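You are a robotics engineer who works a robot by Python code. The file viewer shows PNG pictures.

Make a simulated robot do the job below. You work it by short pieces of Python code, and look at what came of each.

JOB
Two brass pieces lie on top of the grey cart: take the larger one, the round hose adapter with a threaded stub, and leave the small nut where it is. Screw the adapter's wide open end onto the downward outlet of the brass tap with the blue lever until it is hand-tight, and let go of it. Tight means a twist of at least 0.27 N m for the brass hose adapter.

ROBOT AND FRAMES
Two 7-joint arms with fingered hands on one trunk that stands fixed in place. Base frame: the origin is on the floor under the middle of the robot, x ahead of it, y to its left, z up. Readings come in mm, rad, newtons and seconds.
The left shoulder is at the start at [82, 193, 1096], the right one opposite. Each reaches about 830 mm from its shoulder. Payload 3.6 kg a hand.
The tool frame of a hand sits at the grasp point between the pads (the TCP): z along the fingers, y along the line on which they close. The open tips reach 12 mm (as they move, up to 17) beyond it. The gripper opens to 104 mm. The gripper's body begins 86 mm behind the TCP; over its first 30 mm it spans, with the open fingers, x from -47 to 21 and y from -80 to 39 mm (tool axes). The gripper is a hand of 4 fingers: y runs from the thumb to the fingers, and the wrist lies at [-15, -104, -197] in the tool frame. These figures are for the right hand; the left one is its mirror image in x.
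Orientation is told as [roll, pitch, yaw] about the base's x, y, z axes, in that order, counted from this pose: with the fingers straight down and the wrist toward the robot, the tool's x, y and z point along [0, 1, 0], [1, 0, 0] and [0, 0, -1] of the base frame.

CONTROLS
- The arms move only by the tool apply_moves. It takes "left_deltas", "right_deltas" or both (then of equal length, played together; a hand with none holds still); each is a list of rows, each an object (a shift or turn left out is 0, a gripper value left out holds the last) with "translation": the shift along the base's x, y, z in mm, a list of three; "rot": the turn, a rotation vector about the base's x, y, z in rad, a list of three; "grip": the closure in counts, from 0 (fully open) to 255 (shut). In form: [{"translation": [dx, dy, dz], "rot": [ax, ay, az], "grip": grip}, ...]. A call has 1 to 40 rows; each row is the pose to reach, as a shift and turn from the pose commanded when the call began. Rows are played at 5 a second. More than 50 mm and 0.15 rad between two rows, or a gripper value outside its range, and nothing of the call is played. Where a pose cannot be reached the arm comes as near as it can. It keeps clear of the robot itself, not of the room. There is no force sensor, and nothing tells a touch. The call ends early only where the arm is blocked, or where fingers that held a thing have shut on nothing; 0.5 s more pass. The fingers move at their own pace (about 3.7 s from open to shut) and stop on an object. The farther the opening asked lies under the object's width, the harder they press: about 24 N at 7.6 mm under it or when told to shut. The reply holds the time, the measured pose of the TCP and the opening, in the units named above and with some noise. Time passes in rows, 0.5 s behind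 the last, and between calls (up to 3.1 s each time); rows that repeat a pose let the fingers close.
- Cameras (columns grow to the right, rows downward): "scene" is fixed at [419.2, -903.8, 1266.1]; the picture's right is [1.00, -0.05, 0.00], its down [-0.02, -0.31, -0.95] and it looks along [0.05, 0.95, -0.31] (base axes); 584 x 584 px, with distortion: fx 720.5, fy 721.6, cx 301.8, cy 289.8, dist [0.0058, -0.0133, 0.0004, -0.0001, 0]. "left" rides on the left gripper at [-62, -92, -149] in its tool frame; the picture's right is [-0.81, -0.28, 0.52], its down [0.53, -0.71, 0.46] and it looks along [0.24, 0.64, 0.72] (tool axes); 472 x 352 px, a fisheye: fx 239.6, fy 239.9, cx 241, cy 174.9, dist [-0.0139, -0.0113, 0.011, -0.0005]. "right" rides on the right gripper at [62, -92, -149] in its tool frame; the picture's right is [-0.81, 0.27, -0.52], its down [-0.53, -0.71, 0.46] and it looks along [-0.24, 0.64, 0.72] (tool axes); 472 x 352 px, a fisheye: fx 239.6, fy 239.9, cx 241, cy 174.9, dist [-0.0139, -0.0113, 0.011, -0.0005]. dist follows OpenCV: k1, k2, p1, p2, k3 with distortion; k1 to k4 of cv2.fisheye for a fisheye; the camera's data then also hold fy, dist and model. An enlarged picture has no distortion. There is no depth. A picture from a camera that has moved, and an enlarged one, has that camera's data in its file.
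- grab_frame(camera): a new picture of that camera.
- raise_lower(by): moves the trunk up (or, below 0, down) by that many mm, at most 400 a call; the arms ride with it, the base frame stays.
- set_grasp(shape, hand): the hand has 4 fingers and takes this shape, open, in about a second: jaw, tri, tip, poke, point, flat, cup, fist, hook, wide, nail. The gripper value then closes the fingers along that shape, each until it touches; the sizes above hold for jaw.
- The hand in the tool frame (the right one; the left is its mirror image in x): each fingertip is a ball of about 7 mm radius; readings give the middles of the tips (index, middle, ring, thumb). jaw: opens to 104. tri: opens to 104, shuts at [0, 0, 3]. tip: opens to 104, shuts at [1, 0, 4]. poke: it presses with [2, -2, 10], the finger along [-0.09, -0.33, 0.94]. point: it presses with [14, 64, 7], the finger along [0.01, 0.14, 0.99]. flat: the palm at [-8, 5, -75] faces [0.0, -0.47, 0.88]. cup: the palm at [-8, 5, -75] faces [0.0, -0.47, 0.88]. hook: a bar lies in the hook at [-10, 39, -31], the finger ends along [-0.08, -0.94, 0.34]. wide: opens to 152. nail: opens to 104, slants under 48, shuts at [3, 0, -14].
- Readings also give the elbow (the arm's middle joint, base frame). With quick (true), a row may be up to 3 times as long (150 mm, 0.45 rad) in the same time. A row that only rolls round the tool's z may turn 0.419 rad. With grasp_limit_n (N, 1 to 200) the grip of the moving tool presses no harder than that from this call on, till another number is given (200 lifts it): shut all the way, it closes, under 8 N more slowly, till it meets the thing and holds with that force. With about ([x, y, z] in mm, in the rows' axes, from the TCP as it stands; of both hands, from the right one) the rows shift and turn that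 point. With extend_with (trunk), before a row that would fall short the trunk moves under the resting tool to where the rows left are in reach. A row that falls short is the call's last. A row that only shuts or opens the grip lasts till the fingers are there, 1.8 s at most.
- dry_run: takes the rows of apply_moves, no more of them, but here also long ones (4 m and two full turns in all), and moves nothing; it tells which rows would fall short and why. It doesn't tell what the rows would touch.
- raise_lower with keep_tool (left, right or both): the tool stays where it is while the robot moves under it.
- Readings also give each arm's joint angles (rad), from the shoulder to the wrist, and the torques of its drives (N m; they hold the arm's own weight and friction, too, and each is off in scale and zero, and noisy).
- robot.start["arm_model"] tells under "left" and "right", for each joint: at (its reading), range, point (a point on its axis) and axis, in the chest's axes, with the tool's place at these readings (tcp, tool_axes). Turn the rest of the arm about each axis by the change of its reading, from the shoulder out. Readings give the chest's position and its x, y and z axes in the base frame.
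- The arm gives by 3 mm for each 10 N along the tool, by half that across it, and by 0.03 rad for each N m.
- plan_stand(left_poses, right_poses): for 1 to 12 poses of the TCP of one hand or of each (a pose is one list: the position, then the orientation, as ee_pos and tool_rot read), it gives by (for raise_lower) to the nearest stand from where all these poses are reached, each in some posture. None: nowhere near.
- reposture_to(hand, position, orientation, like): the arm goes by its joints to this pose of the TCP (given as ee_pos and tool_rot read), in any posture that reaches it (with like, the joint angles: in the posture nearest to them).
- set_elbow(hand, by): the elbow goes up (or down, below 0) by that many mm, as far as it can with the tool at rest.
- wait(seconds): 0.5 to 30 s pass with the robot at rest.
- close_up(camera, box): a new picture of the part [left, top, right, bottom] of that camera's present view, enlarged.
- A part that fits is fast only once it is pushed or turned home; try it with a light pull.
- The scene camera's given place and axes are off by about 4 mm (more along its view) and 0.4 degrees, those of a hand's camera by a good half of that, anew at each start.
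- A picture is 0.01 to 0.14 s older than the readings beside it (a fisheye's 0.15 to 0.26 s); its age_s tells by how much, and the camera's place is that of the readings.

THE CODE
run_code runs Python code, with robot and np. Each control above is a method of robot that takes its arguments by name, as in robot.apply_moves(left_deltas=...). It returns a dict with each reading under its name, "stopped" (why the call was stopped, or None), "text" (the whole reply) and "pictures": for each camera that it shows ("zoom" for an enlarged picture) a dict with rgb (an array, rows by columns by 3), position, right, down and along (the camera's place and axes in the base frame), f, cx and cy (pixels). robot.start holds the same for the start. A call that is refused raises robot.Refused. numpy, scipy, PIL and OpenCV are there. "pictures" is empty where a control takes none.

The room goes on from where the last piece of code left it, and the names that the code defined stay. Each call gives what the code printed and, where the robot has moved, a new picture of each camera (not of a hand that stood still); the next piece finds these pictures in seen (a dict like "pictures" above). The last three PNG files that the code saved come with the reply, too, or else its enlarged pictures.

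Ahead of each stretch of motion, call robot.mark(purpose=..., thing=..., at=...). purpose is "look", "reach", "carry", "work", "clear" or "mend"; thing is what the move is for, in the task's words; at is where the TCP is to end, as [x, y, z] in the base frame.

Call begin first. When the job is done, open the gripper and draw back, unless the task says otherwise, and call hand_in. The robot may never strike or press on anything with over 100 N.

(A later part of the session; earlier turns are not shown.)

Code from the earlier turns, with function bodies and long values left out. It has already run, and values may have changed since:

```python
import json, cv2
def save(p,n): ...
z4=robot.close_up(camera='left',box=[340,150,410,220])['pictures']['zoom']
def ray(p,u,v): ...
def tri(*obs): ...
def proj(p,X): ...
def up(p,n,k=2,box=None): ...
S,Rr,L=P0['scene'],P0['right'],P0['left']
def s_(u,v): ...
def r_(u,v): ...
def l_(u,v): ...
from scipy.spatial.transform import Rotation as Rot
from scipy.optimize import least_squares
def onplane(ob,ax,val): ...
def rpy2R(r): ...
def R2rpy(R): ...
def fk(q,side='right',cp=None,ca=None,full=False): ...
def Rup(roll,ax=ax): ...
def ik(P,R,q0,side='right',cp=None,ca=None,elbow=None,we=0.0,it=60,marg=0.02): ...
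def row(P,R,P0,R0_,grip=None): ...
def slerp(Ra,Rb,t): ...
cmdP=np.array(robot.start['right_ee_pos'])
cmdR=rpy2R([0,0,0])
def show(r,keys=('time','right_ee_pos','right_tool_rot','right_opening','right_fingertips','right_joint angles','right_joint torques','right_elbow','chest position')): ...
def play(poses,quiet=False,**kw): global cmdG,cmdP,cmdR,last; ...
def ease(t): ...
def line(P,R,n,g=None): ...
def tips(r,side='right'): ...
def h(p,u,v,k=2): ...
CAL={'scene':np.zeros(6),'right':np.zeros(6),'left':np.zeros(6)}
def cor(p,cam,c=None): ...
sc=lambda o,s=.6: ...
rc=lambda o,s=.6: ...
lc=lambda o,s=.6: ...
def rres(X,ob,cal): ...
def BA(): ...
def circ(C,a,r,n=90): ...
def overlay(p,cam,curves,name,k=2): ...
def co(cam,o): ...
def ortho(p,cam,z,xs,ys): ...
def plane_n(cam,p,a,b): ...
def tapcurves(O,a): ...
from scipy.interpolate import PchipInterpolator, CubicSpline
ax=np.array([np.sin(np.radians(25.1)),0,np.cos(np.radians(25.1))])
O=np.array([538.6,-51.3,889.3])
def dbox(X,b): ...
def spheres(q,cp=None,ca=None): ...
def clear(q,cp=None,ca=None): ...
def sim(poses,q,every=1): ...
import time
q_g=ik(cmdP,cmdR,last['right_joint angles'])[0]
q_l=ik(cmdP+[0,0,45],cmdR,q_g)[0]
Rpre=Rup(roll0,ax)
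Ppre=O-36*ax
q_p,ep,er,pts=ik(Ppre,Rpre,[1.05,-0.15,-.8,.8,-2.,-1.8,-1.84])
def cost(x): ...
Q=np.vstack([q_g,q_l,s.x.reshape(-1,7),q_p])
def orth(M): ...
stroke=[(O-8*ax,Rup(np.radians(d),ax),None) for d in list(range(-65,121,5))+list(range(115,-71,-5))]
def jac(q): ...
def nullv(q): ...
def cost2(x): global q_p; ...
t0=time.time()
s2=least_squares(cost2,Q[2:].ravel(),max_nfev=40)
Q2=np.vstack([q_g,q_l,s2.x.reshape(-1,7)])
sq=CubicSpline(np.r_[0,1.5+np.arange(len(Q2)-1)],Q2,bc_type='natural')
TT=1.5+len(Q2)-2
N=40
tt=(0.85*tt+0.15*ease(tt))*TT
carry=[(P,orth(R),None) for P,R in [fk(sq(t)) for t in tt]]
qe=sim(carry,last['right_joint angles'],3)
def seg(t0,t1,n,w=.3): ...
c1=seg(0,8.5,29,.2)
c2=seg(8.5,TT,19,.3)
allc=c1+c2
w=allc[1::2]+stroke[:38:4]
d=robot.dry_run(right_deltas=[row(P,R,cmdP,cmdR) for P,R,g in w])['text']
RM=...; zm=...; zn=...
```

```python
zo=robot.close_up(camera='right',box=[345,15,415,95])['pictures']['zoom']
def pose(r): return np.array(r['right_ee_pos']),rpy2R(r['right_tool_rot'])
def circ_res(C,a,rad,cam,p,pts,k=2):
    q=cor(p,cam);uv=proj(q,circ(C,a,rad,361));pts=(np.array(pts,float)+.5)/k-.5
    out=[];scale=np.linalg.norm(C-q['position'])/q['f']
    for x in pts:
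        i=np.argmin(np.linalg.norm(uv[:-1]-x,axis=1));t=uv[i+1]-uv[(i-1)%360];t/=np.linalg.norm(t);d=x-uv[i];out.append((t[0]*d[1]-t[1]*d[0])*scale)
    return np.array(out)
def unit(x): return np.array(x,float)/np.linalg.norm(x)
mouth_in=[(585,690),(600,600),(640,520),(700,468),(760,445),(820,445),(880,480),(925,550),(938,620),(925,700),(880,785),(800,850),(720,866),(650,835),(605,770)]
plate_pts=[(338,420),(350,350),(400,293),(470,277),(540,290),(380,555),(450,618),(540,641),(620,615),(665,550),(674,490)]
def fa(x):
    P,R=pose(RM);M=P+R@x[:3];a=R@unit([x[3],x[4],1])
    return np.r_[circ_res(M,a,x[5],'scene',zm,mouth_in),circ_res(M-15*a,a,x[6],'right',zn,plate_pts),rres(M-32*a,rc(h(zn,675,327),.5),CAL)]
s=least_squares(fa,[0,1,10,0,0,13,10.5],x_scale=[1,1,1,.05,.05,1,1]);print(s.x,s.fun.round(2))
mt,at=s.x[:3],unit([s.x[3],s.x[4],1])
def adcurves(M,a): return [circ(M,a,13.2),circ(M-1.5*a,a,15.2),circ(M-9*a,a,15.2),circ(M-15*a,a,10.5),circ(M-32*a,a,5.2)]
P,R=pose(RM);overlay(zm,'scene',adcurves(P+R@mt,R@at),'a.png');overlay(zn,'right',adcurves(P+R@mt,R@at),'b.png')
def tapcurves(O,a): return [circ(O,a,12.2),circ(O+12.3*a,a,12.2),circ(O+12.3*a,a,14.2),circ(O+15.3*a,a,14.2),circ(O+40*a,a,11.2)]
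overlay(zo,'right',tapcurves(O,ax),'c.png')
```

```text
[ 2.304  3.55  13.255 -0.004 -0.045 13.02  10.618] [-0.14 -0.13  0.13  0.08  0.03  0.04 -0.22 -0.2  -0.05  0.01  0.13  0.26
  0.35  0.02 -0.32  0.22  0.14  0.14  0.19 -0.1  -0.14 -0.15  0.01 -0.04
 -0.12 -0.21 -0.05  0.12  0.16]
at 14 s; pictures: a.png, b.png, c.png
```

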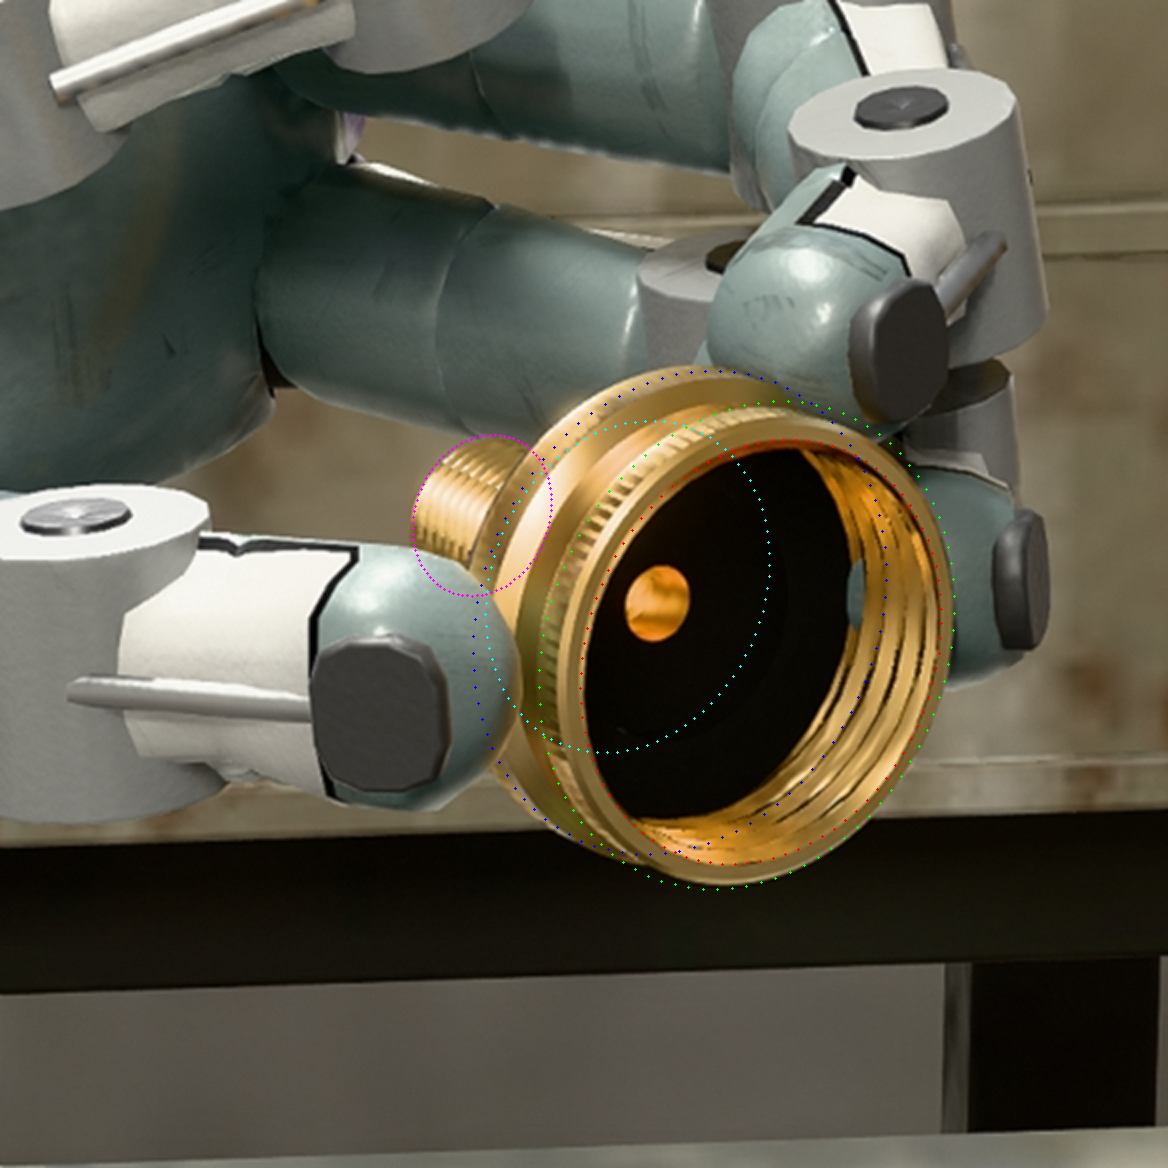

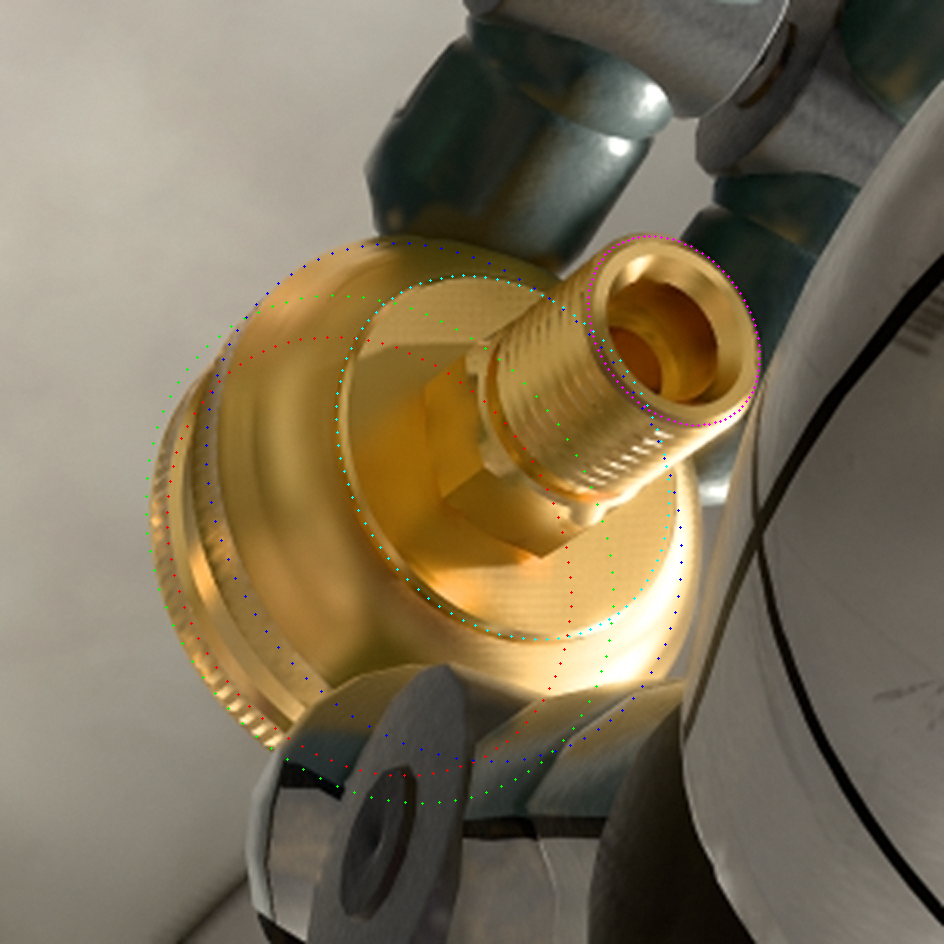

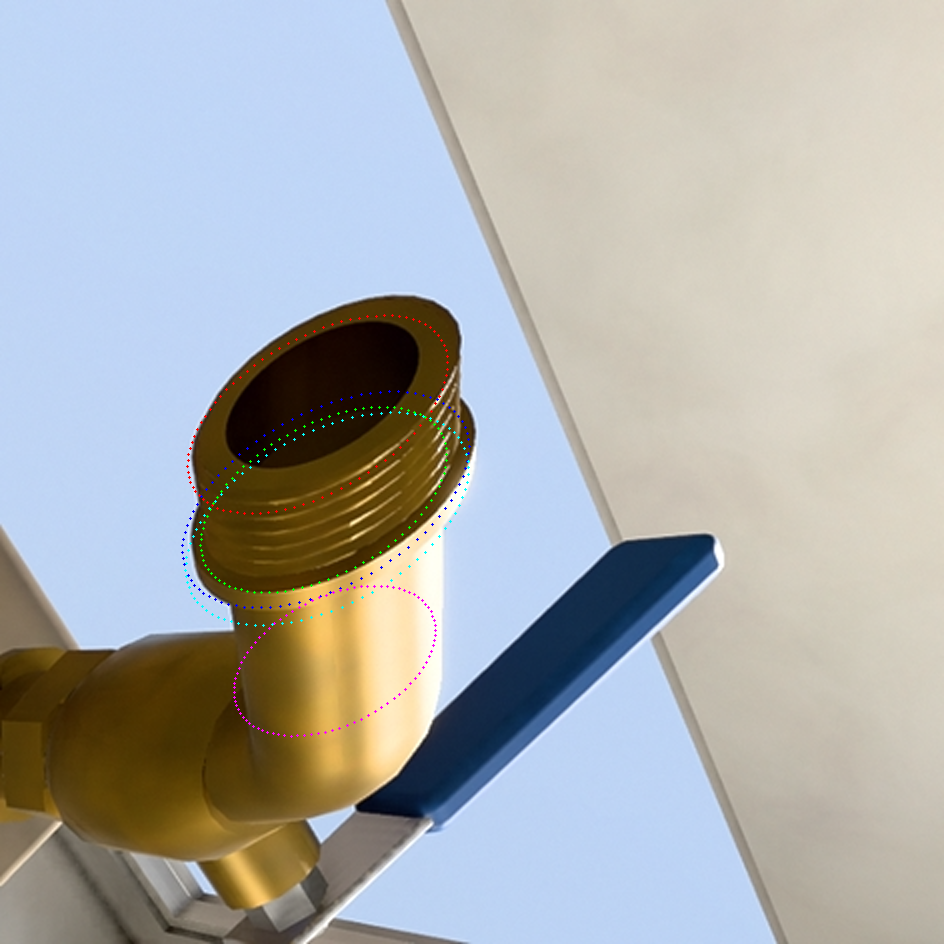

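```python
def align(a):
    v=np.cross(a,[0,0,1.]);return Rot.from_rotvec(v/np.linalg.norm(v)*np.arcsin(np.linalg.norm(v))).as_matrix() if np.linalg.norm(v)>1e-9 else np.eye(3)
def tp(deg,depth,g=None,m=None,a=None):
    R=Rup(np.radians(deg),ax)@align(at if a is None else a)
    return (O+depth*ax-R@(mt if m is None else m),R,g)
for d0 in (-70,-78,-85):
    Pn,Rn,_=tp(d0,-16)
    c2=seg(8.5,TT,22,.3);dP=Pn-c2[-1][0];dR=Rot.from_matrix(Rn@c2[-1][1].T).as_rotvec()
    c2=[(P+dP*((i+1)/22)**2,Rot.from_rotvec(dR*ease((i+1)/22)).as_matrix()@R,None) for i,(P,R,g) in enumerate(c2)]
    st=[tp(d,0) for d in range(d0,71,5)]
    print(d0,robot.dry_run(right_deltas=[row(P,R,cmdP,cmdR) for P,R,g in c2+st[::3]])['text'][:200])
    if d0==-78: qe=sim(c2,last['right_joint angles'],4);sim(st,qe,2)
```

```text
-70 every row is in reach
right fingertips at the last pose, as now bent (base frame): [[547.0, -39.0, 875.0], [531.0, -34.0, 882.0], [479.0, -50.0, 831.0], [525.0, -70.0, 885.0]]
-78 every row is in reach
right fingertips at the last pose, as now bent (base frame): [[548.0, -41.0, 874.0], [533.0, -34.0, 881.0], [479.0, -46.0, 831.0], [523.0, -68.0, 886.0]]
0 [ 500. -238.  895.] [ 0.47  0.28 -0.48  2.13 -1.4  -0.98 -0.34] 0.0 el [  78. -266.  793.] {}
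4 [ 502. -210.  887.] [ 0.55  0.16 -0.56  1.94 -1.59 -1.1  -0.59] 0.0 el [ 101. -226.  786.] {'tap': 67}
8 [ 506. -175.  879.] [ 0.65  0.   -0.59  1.65 -1.79 -1.27 -0.88] 0.0 el [ 131. -177.  788.] {}
12 [ 512. -135.  872.] [ 0.77 -0.14 -0.57  1.29 -1.99 -1.47 -1.18] 0.0 el [ 165. -133.  801.] {'box': 63, 'tap': 66}
16 [519. -94. 866.] [ 0.9  -0.26 -0.53  0.91 -2.14 -1.67 -1.46] 0.0 el [ 203. -100.  823.] {'box': 37, 'rimN': 63, 'rimL': 61, 'tap': 53}
20 [526. -55. 863.] [ 1.05 -0.34 -0.49  0.52 -2.23 -1.86 -1.68] 0.0 el [239. -75. 852.] {'box': 26, 'rimN': 62, 'rimL': 32, 'tap': 51}
21 [528. -47. 862.] [ 1.1  -0.36 -0.49  0.42 -2.24 -1.9  -1.72] 0.0 el [248. -70. 861.] {'box': 26, 'rimN': 64, 'rimL': 27, 'tap': 51}
0 [534. -47. 877.] [ 1.06 -0.34 -0.5   0.55 -2.26 -1.84 -1.79] 0.0 el [242. -76. 854.] {'box': 23, 'rimL': 39, 'tap': 36}
2 [534. -47. 877.] [ 0.94 -0.28 -0.55  0.8  -2.25 -1.66 -1.76] 0.0 el [212. -91. 830.] {'box': 25, 'rimN': 61, 'rimL': 48, 'tap': 35}
4 [533. -47. 878.] [ 0.85 -0.23 -0.6   0.99 -2.22 -1.52 -1.7 ] 0.0 el [ 189. -106.  815.] {'box': 32, 'rimN': 56, 'rimL': 59, 'tap': 35}
6 [532. -47. 878.] [ 0.79 -0.17 -0.64  1.14 -2.18 -1.38 -1.64] 0.0 el [ 171. -123.  805.] {'box': 41, 'rimN': 55, 'tap': 35}
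8 [531. -47. 878.] [ 0.74 -0.11 -0.67  1.27 -2.13 -1.26 -1.56] 0.0 el [ 156. -142.  797.] {'box': 54, 'rimN': 57, 'tap': 35}
10 [531. -47. 879.] [ 0.71 -0.04 -0.71  1.38 -2.08 -1.15 -1.47] 0.0 el [ 146. -163.  792.] {'rimN': 59, 'tap': 35}
12 [530. -48. 879.] [ 0.69  0.04 -0.74  1.47 -2.03 -1.04 -1.37] 0.0 el [ 139. -186.  789.] {'rimN': 62, 'tap': 35}
14 [530. -48. 879.] [ 0.68  0.12 -0.77  1.55 -1.99 -0.96 -1.25] 0.0 el [ 137. -211.  789.] {'rimN': 65, 'tap': 35}
16 [529. -49. 879.] [ 0.69  0.21 -0.81  1.6  -1.96 -0.89 -1.1 ] 0.0 el [ 139. -237.  792.] {'rimN': 67, 'tap': 35}
18 [529. -50. 879.] [ 0.72  0.3  -0.85  1.64 -1.96 -0.84 -0.92] 0.0 el [ 145. -264.  798.] {'rimN': 69, 'tap': 35}
20 [529. -51. 879.] [ 0.76  0.39 -0.91  1.66 -1.98 -0.81 -0.71] 0.0 el [ 156. -289.  808.] {'tap': 35}
22 [529. -51. 879.] [ 0.82  0.47 -0.99  1.65 -2.03 -0.82 -0.48] 0.0 el [ 170. -311.  821.] {'cart': 55, 'tap': 35}
24 [529. -52. 879.] [ 0.9   0.53 -1.07  1.63 -2.1  -0.85 -0.23] 0.0 el [ 186. -329.  834.] {'cart': 31, 'tap': 35}
26 [529. -53. 879.] [ 0.98  0.58 -1.16  1.58 -2.18 -0.91  0.03] 0.0 el [ 202. -340.  848.] {'cart': 11, 'tap': 35}
28 [529. -54. 879.] [ 1.06  0.6  -1.25  1.51 -2.26 -1.    0.27] 0.0 el [ 218. -345.  859.] {'cart': -3, 'tap': 35}
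29 [530. -54. 879.] [ 1.09  0.6  -1.29  1.47 -2.3  -1.05  0.39] 0.0 el [ 226. -345.  864.] {'cart': -8, 'rimR': 69, 'tap': 35}
-85 right hand would fall short: row 21, 22 (row 21: joint 2, 6 at its end (1 is at the shoulder); short by 5.0 mm and 0.052 rad; another posture of the arm reaches the last pose; with extend_with the rob
at 14 s; pictures: scene
```

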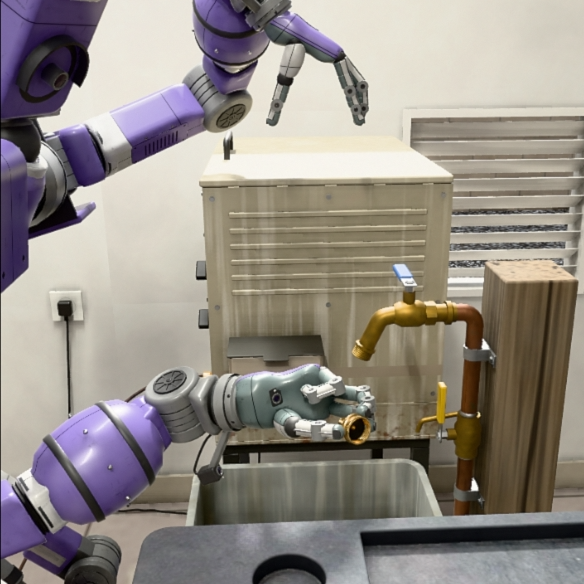

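```python
for u,v in [(370,690),(330,760),(290,835),(270,875),(264,905),(272,932),(295,950),(340,975),(420,1012),(520,1050)]:
    print(onplane(co('right',r_(u,v)),2,843).round())
for u,v in [(720,1039),(500,1047),(335,1054),(305,1062),(290,1080),(268,1160)]:
    print('s',onplane(co('scene',s_(u,v)),2,843).round())
X,rr=spheres(last['right_joint angles']);Sn=robot.grab_frame(camera='scene')['pictures']['scene']
overlay(Sn,'scene',[circ(x,x-S['position'],q) for x,q in zip(X,rr)],'a.png')
def cartd(q,cp=None,ca=None):
    X,r=spheres(q,cp,ca);dxy=np.maximum(np.hypot(np.maximum(333-X[:,0],0),np.maximum(X[:,1]+350,0))-25,0)
    return (np.hypot(dxy,np.maximum(np.maximum(X[:,2]-843,765-X[:,2]),0))-r).min()
for el in ([200,-100,820],[200,-60,820]):
    q=ik(*tp(-70,0)[:2],q_p,elbow=np.array(el),we=.5)[0]
    for d in range(-70,121,5):
        q,ep,er,pts=ik(*tp(d,0)[:2],q,marg=0)
        if d%20==10: print(d,q.round(2),pts[3].round(),round(cartd(q)))
```

```text
[ 480. -320.  843.]
[ 423. -320.  843.]
[ 365. -320.  843.]
[ 334. -320.  843.]
[ 314. -324.  843.]
[ 301. -336.  843.]
[ 298. -353.  843.]
[ 298. -385.  843.]
[ 299. -440.  843.]
[ 300. -511.  843.]
s [ 503. -327.  843.]
s [ 399. -326.  843.]
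s [ 322. -327.  843.]
s [ 309. -332.  843.]
s [ 304. -345.  843.]
s [ 303. -397.  843.]
-70 [ 0.96 -0.29 -0.55  0.76 -2.24 -1.7  -1.77] [218. -89. 834.] 205
-50 [ 0.8  -0.18 -0.64  1.11 -2.18 -1.41 -1.65] [ 175. -121.  807.] 198
-30 [ 0.72 -0.04 -0.71  1.36 -2.08 -1.17 -1.49] [ 149. -160.  793.] 185
-10 [ 0.69  0.11 -0.77  1.53 -1.99 -0.98 -1.28] [ 138. -207.  789.] 161
10 [ 0.72  0.29 -0.85  1.63 -1.95 -0.85 -0.96] [ 145. -260.  797.] 120
30 [ 0.81  0.45 -0.98  1.65 -2.01 -0.82 -0.53] [ 168. -308.  819.] 70
50 [ 0.97  0.57 -1.15  1.59 -2.15 -0.9  -0.03] [ 200. -339.  846.] 25
70 [ 1.12  0.6  -1.31  1.45 -2.32 -1.08  0.45] [ 231. -345.  867.] -4
90 [ 1.23  0.54 -1.43  1.23 -2.44 -1.34  0.87] [ 259. -328.  877.] -15
110 [ 1.31  0.4  -1.49  0.94 -2.5  -1.66  1.24] [ 284. -289.  877.] 8
-70 [ 0.92 -0.37 -0.32  0.76 -2.48 -1.63 -1.7 ] [207. -71. 837.] 221
-50 [ 0.73 -0.29 -0.43  1.11 -2.42 -1.3  -1.56] [156. -91. 810.] 227
-30 [ 0.63 -0.17 -0.51  1.36 -2.33 -1.04 -1.38] [ 124. -125.  794.] 224
-10 [ 0.58 -0.02 -0.58  1.53 -2.23 -0.83 -1.16] [ 110. -172.  786.] 194
10 [ 0.61  0.18 -0.67  1.63 -2.16 -0.71 -0.86] [ 117. -230.  788.] 146
30 [ 0.72  0.38 -0.82  1.65 -2.18 -0.71 -0.44] [ 145. -289.  806.] 88
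50 [ 0.88  0.53 -1.02  1.59 -2.28 -0.83  0.04] [ 183. -330.  834.] 36
70 [ 1.05  0.58 -1.2   1.45 -2.41 -1.04  0.51] [ 219. -341.  857.] 2
90 [ 1.18  0.53 -1.33  1.23 -2.52 -1.31  0.91] [ 250. -326.  868.] -10
110 [ 1.27  0.4  -1.4   0.94 -2.57 -1.63  1.27] [ 277. -288.  871.] 10
at 14 s; pictures: a.png
```

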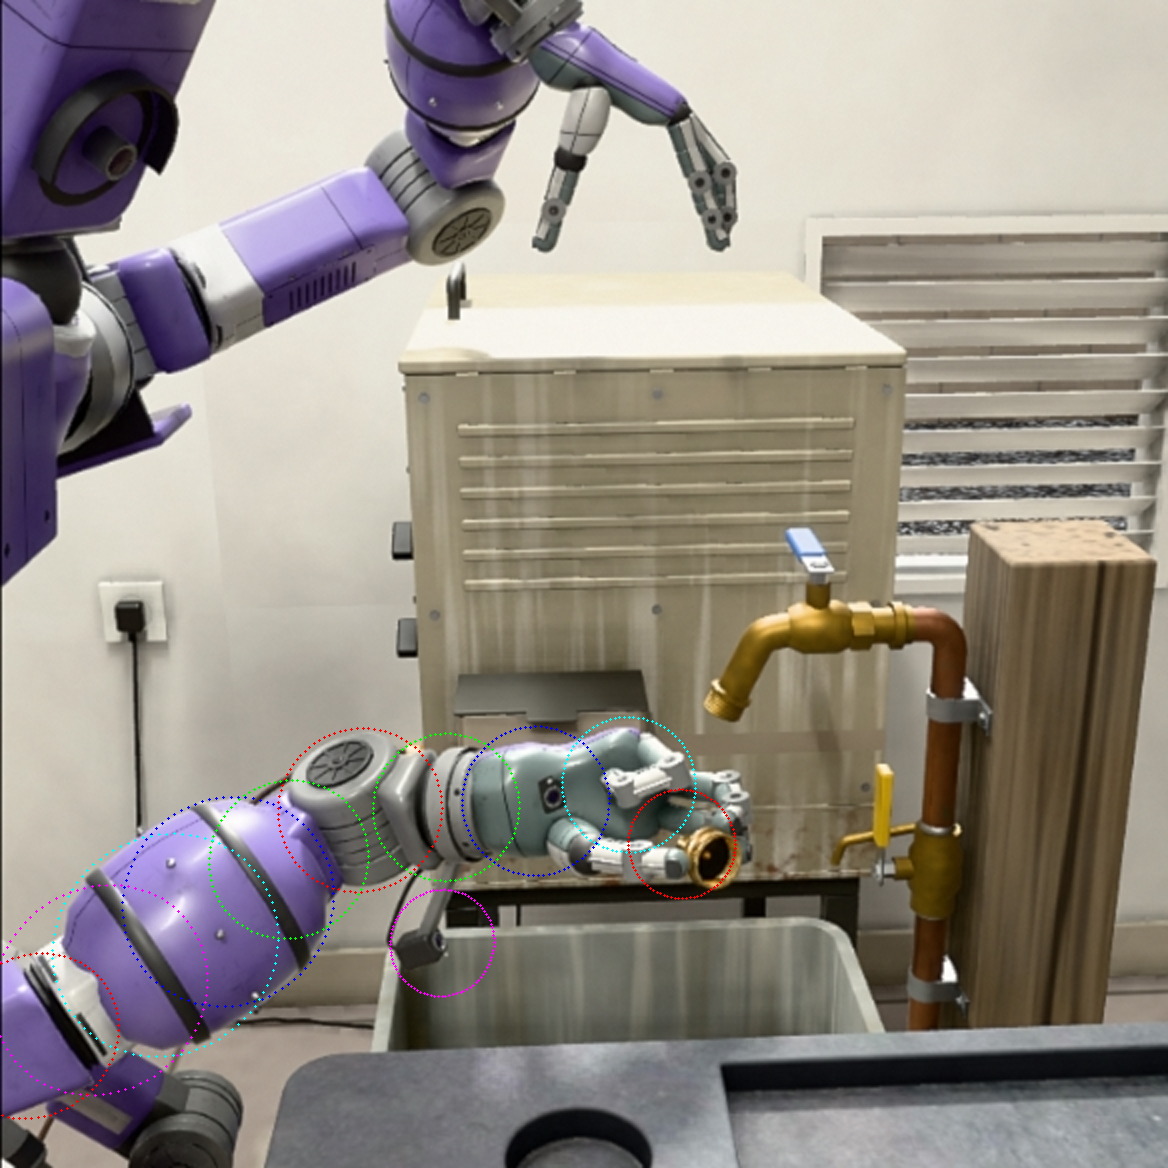

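```python
Pn,Rn,_=tp(-72,-16)
c2=seg(8.5,TT,22,.4);dP=Pn-c2[-1][0];dR=Rot.from_matrix(Rn@c2[-1][1].T).as_rotvec()
c2=[(P+dP*((i+1)/22)**3,Rot.from_rotvec(dR*ease((i+1)/22)).as_matrix()@R,None) for i,(P,R,g) in enumerate(c2)]
robot.mark(purpose='carry',thing='brass hose adapter',at=[float(x) for x in tp(-72,0)[0]])
r=play(c2);RP=r
print(clear(r['right_joint angles'],r['chest position'],r['chest axes']))
def look(M=None,a=None,names=('a.png','b.png','c.png'),ov=True):
    P,R=pose(last)
    M=P+R@mt if M is None else M;a=R@at if a is None else a
    Z={}
    Z['scene']=robot.close_up(camera='scene',box=[320,330,390,400])['pictures']['zoom']
    Z['left']=robot.close_up(camera='left',box=[358,182,410,234])['pictures']['zoom']
    Z['right']=robot.close_up(camera='right',box=[188,185,258,255])['pictures']['zoom']
    for (c,z),n in zip(Z.items(),names): overlay(z,c,(adcurves(M,a)+tapcurves(O,ax)[:1]) if ov else [],n)
    return Z
ZP=look()
```

```text
stopped: None
   time 18.5
   right_ee_pos [528.1, -45.8, 863.1]
   right_tool_rot [2.722, 0.169, -1.308]
   right_opening 23.1
   right_fingertips [[8.0, 22.1, 3.6], [-9.1, 15.8, 3.2], [-25.6, -3.8, -66.0], [-0.9, -15.7, 1.8]]
   right_joint angles [1.183, -0.166, -1.253, 0.637, -1.515, -2.016, -1.817]
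   right_joint torques [12.75, -6.02, 1.62, 3.54, -0.88, -0.22, 0.04]
   right_elbow [262.5, -113.8, 853.1]
   chest position [66.0, -0.0, 1107.9]
  err pos [0.964 0.831 0.534] rot [-0.004  0.001 -0.005]
{'cart': 160, 'cab': 81, 'box': 26, 'rimN': 69, 'rimR': 166, 'rimL': 33, 'post': 90, 'tap': 50}
at 19 s; pictures: scene, right, a.png, b.png, c.png
```

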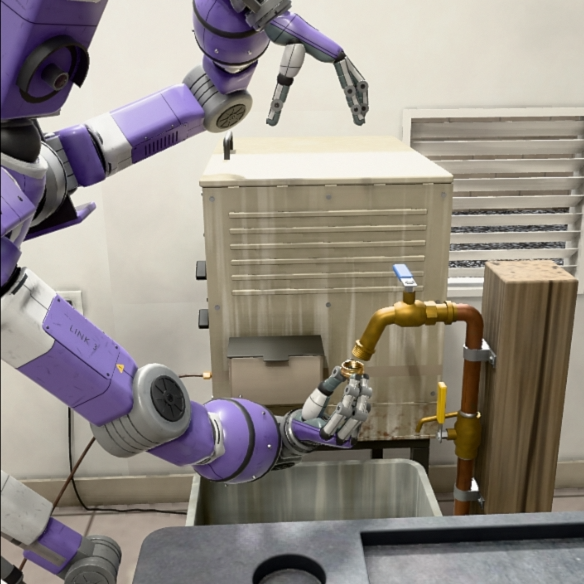

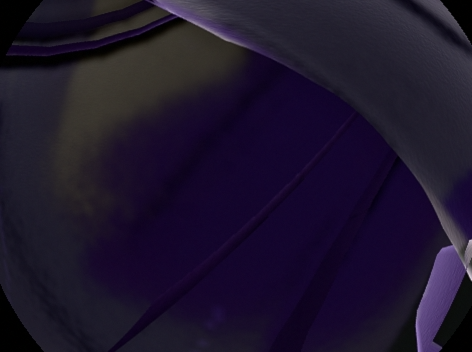

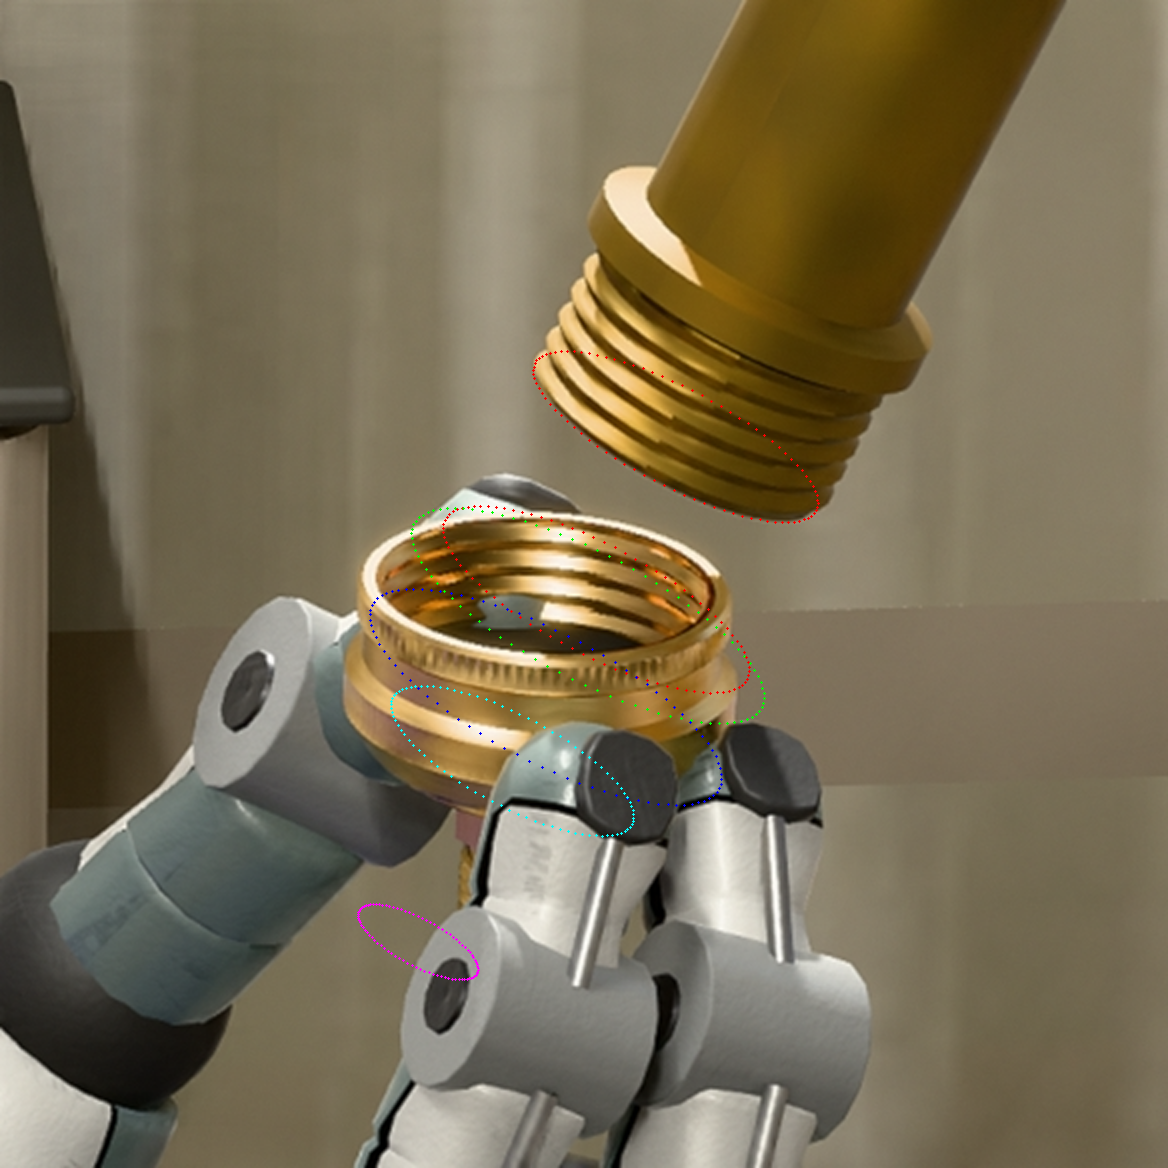

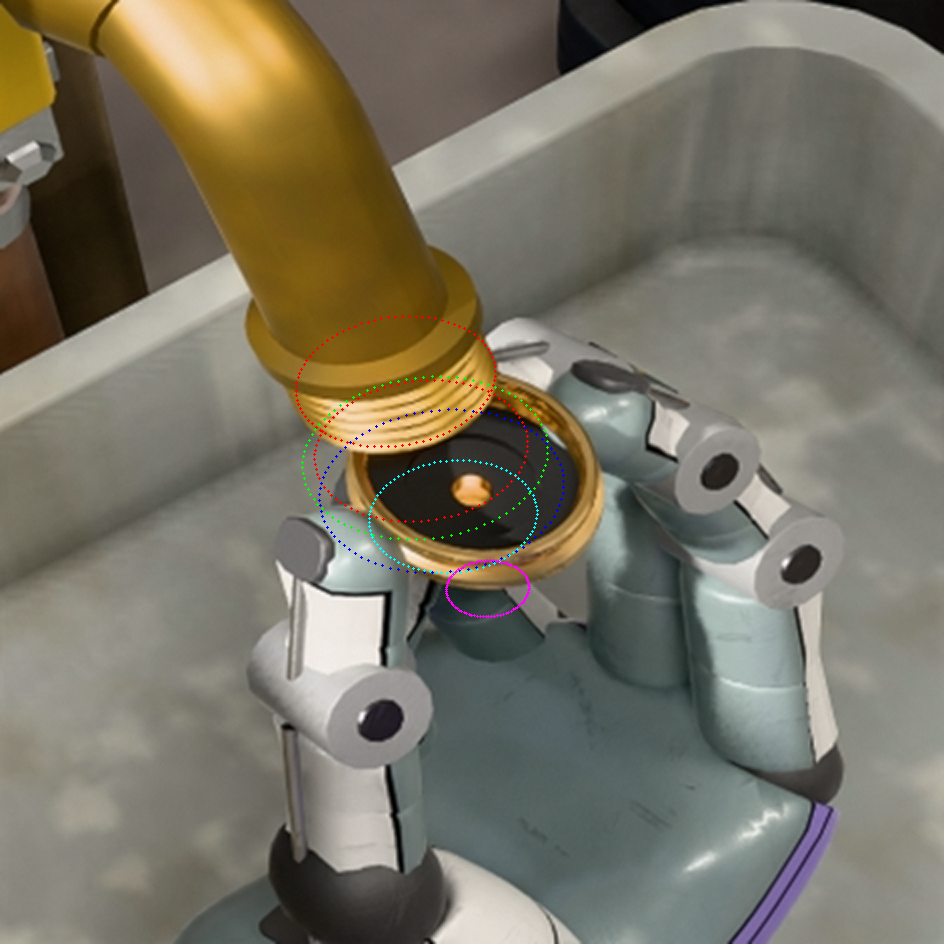

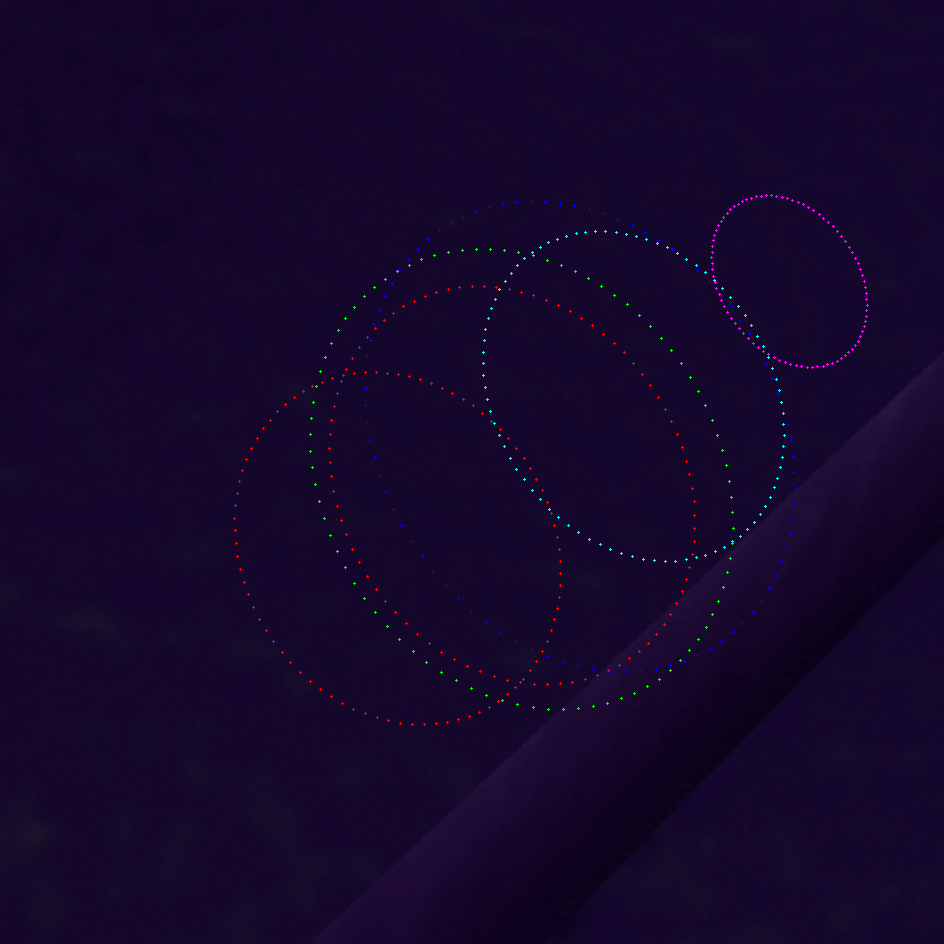

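```python
m_s=[(378,582),(395,552),(440,532),(510,523),(580,528),(650,547),(700,577),(712,605),(690,630),(640,647),(570,651),(500,644),(440,627),(395,603)]
m_l=[(364,465),(375,505),(410,532),(460,547),(520,547),(565,525),(588,480),(578,435),(545,400),(505,383)]
def fit_mouth(Z,ms,ml,M0,a0,extra=None):
    def f(x):
        a=unit([x[3],x[4],1]);r=[circ_res(x[:3],a,13.05,'scene',Z['scene'],ms),circ_res(x[:3],a,13.05,'left',Z['left'],ml)]
        if extra: r.append(extra(x[:3],a))
        return np.concatenate(r)
    s=least_squares(f,np.r_[M0,a0[0]/a0[2],a0[1]/a0[2]],x_scale=[1,1,1,.05,.05]);print(s.fun.round(2))
    return s.x[:3],unit([s.x[3],s.x[4],1])
M,a=fit_mouth(ZP,m_s,m_l,O-16*ax+[-4,-3,0],[0.1,-.1,1])
P,R=pose(RP);mt2,at2=R.T@(M-P),R.T@a
print(M,a,mt2,at2,np.degrees(np.arccos(at2[2])))
def rel(r,m,a):
    for n,t in zip(('index','middle','ring','thumb'),np.array(r['right_fingertips'])):
        d=t-m;print('  ',n,'depth',round(-d@a,1),'radius',round(np.linalg.norm(d-(d@a)*a),1),(d-(d@a)*a).round(1))
rel(RM,mt,at);rel(RP,mt2,at2)
# did the planned path pass near the outlet?
ring=np.vstack([circ(O+d*ax,ax,12.4) for d in (0,3,6)])
for P_,R_,g in c2[12:]:
    rim=circ(P_+R_@mt,R_@at,15.2);th=P_+np.array([[0,-17,2],[0,-27,-15],[0,-37,-40]])@R_.T
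    print(P_.round(),np.linalg.norm(rim[:,None]-ring[None],axis=2).min().round(1),np.linalg.norm(th[:,None]-ring[None],axis=2).min(1).round(1))
Z2=look(M,a)
print(np.abs(cv2.GaussianBlur(Z2['scene']['rgb'].astype(np.float32)-ZP['scene']['rgb'],(0,0),2)).max())
```

```text
[-0.95 -0.67 -0.17  0.16  0.3   0.34  0.56  0.85  0.55  0.32  0.05 -0.13
 -0.41 -0.69 -0.31  0.78  0.36 -0.03  0.61  1.01  0.67  0.21 -0.02 -0.34]
[527.325 -54.182 878.201] [0.059 0.046 0.997] [ 9.277  5.24  13.615] [ 0.336 -0.196  0.921] 22.890881259940628
   index depth 10.2 radius 18.0 [ 6.3 16.9  0.8]
   middle depth 10.6 radius 18.1 [-11.6  13.9   0.6]
   ring depth 78.7 radius 30.3 [-28.2 -10.9  -0.6]
   thumb depth 10.8 radius 21.0 [ -2.2 -20.8  -1. ]
   index depth 13.0 radius 14.8 [ 3.1 14.3  1.9]
   middle depth 17.8 radius 15.5 [-12.4   7.1   6. ]
   ring depth 83.3 radius 26.5 [ -6.9 -25.4  -2.9]
   thumb depth 10.2 radius 24.0 [ -6.8 -22.9  -2.4]
[ 511. -135.  871.] 70.6 [75.7 73.5 78.3]
[ 513. -124.  869.] 59.1 [64.  63.6 72.3]
[ 514. -114.  868.] 47.8 [52.8 55.1 68.1]
[ 516. -103.  866.] 37.0 [42.6 48.3 65.8]
[518. -92. 865.] 26.9 [34.  44.  65.1]
[520. -82. 864.] 19.0 [28.4 42.2 65.6]
[522. -72. 863.] 15.9 [26.4 42.2 66.9]
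[524. -63. 863.] 16.1 [26.6 43.  68.9]
[526. -54. 863.] 16.2 [26.5 44.6 71.3]
[527. -47. 863.] 16.2 [27.7 47.1 74. ]
1.3632891
at 19 s; pictures: a.png, b.png, c.png
```

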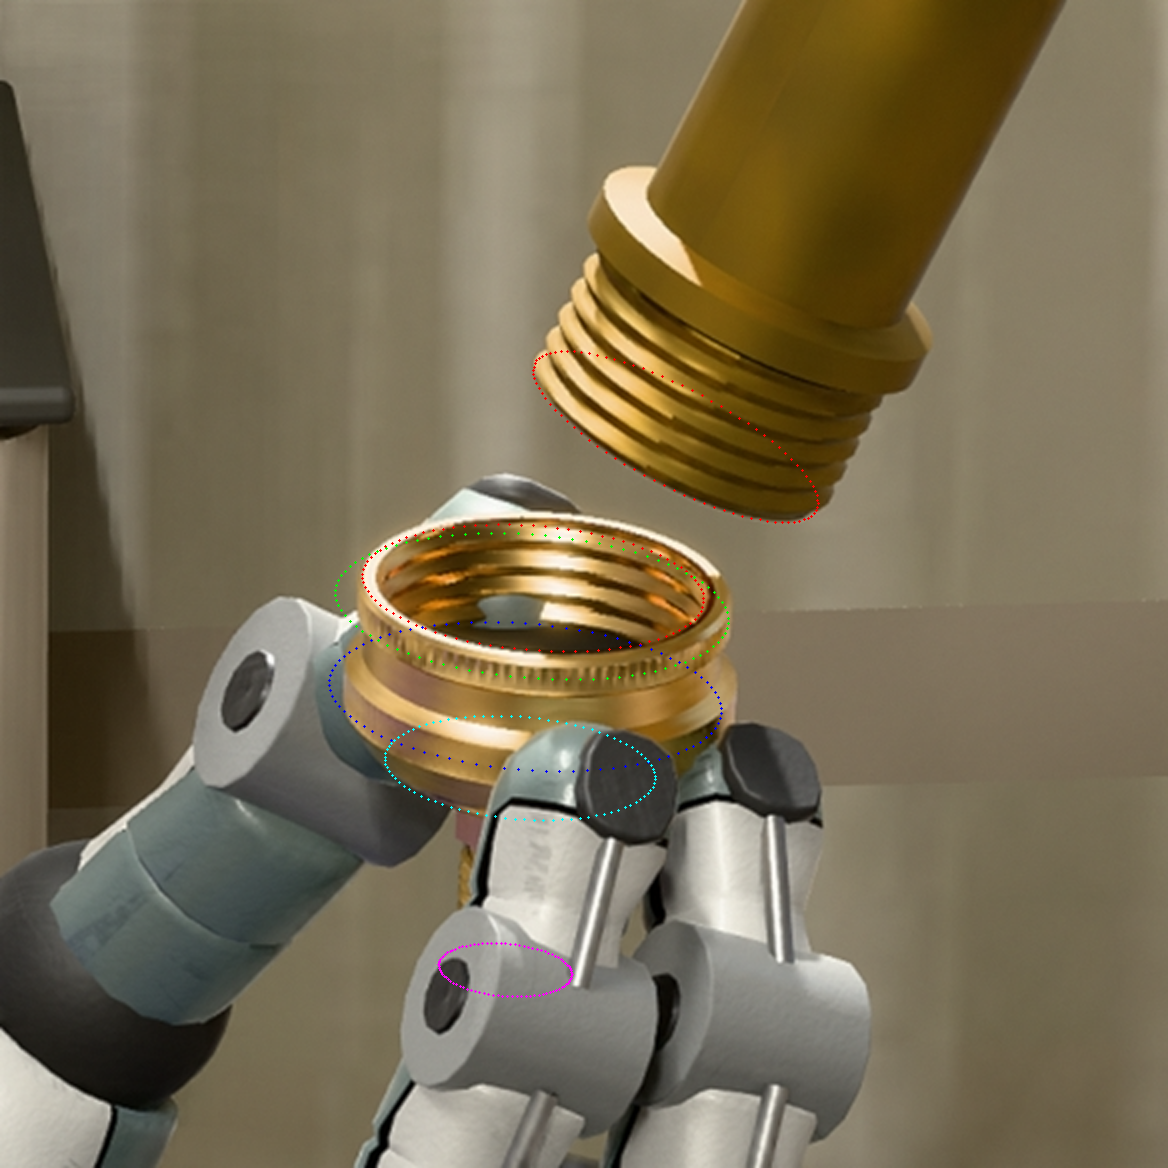

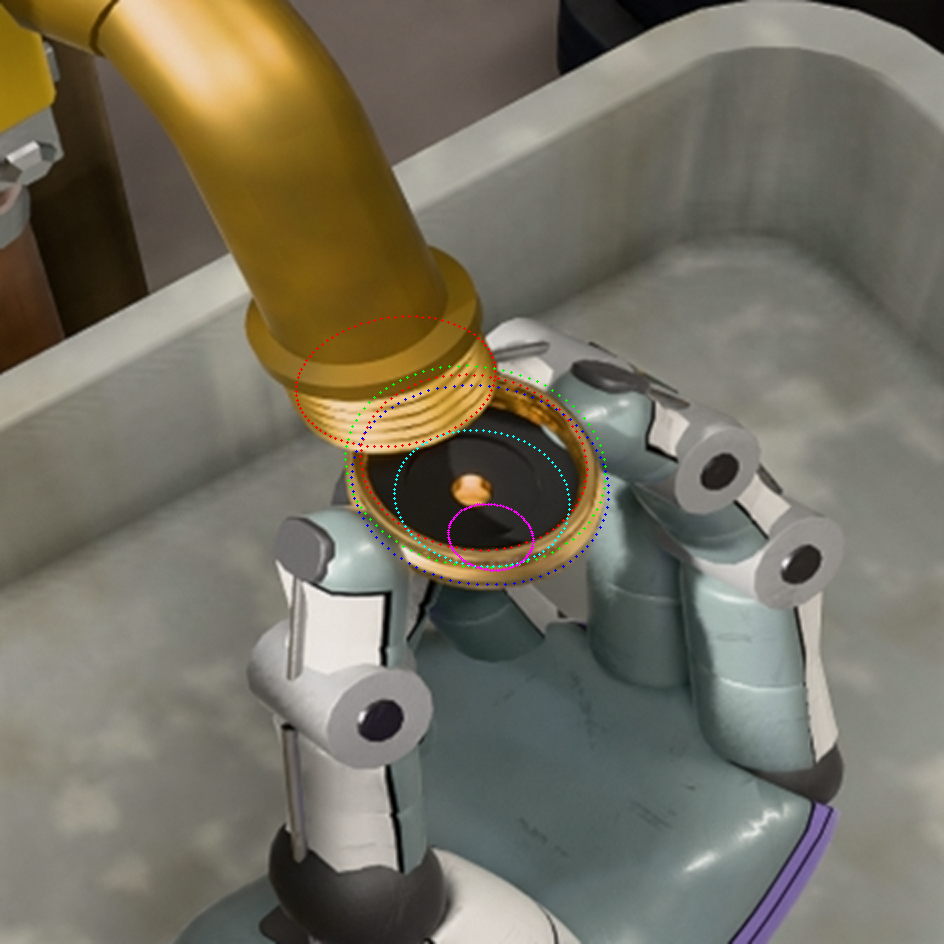

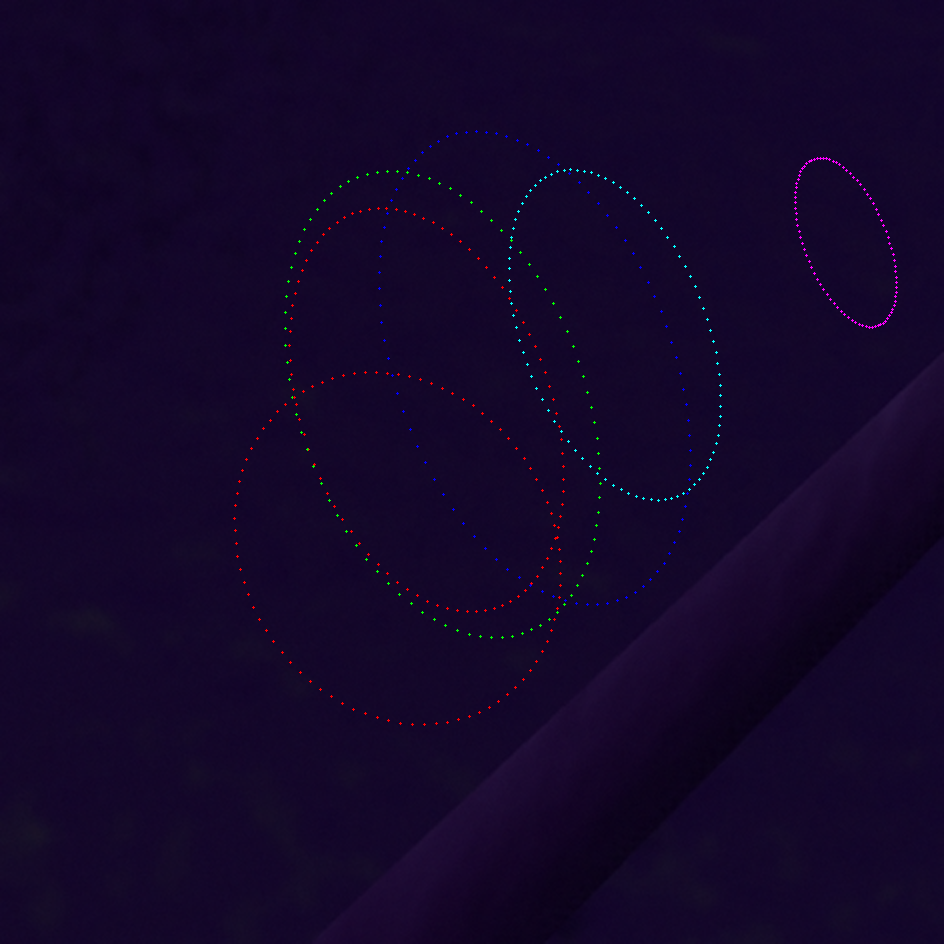

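```python
g=robot.grab_frame(camera='left');print(g['text'][:600])
print(RP['left_ee_pos'],RP['left_tool_rot'],ZP['left']['position'],z4['position'],ZP['left']['along'],z4['along'])
zl=robot.close_up(camera='left',box=[364,190,404,230])['pictures']['zoom']
TP=tips(RP)
overlay(zl,'left',[circ(t,t-zl['position'],7.2) for t in TP[[0,1,3]]]+tapcurves(O,ax)[:4],'a.png',3)
overlay(ZP['scene'],'scene',[circ(t,t-S['position'],7.2) for t in TP[[0,1,3]]]+tapcurves(O,ax)[:4],'b.png',2)
```

```text
taken
[491.9, 100.1, 1176.0] [-0.001, 0.001, 0.001] [ 400.2   37.5 1324.6] [ 400.2   37.5 1324.6] [ 0.644  0.243 -0.725] [ 0.644  0.243 -0.725]
at 19 s; pictures: a.png, b.png
```

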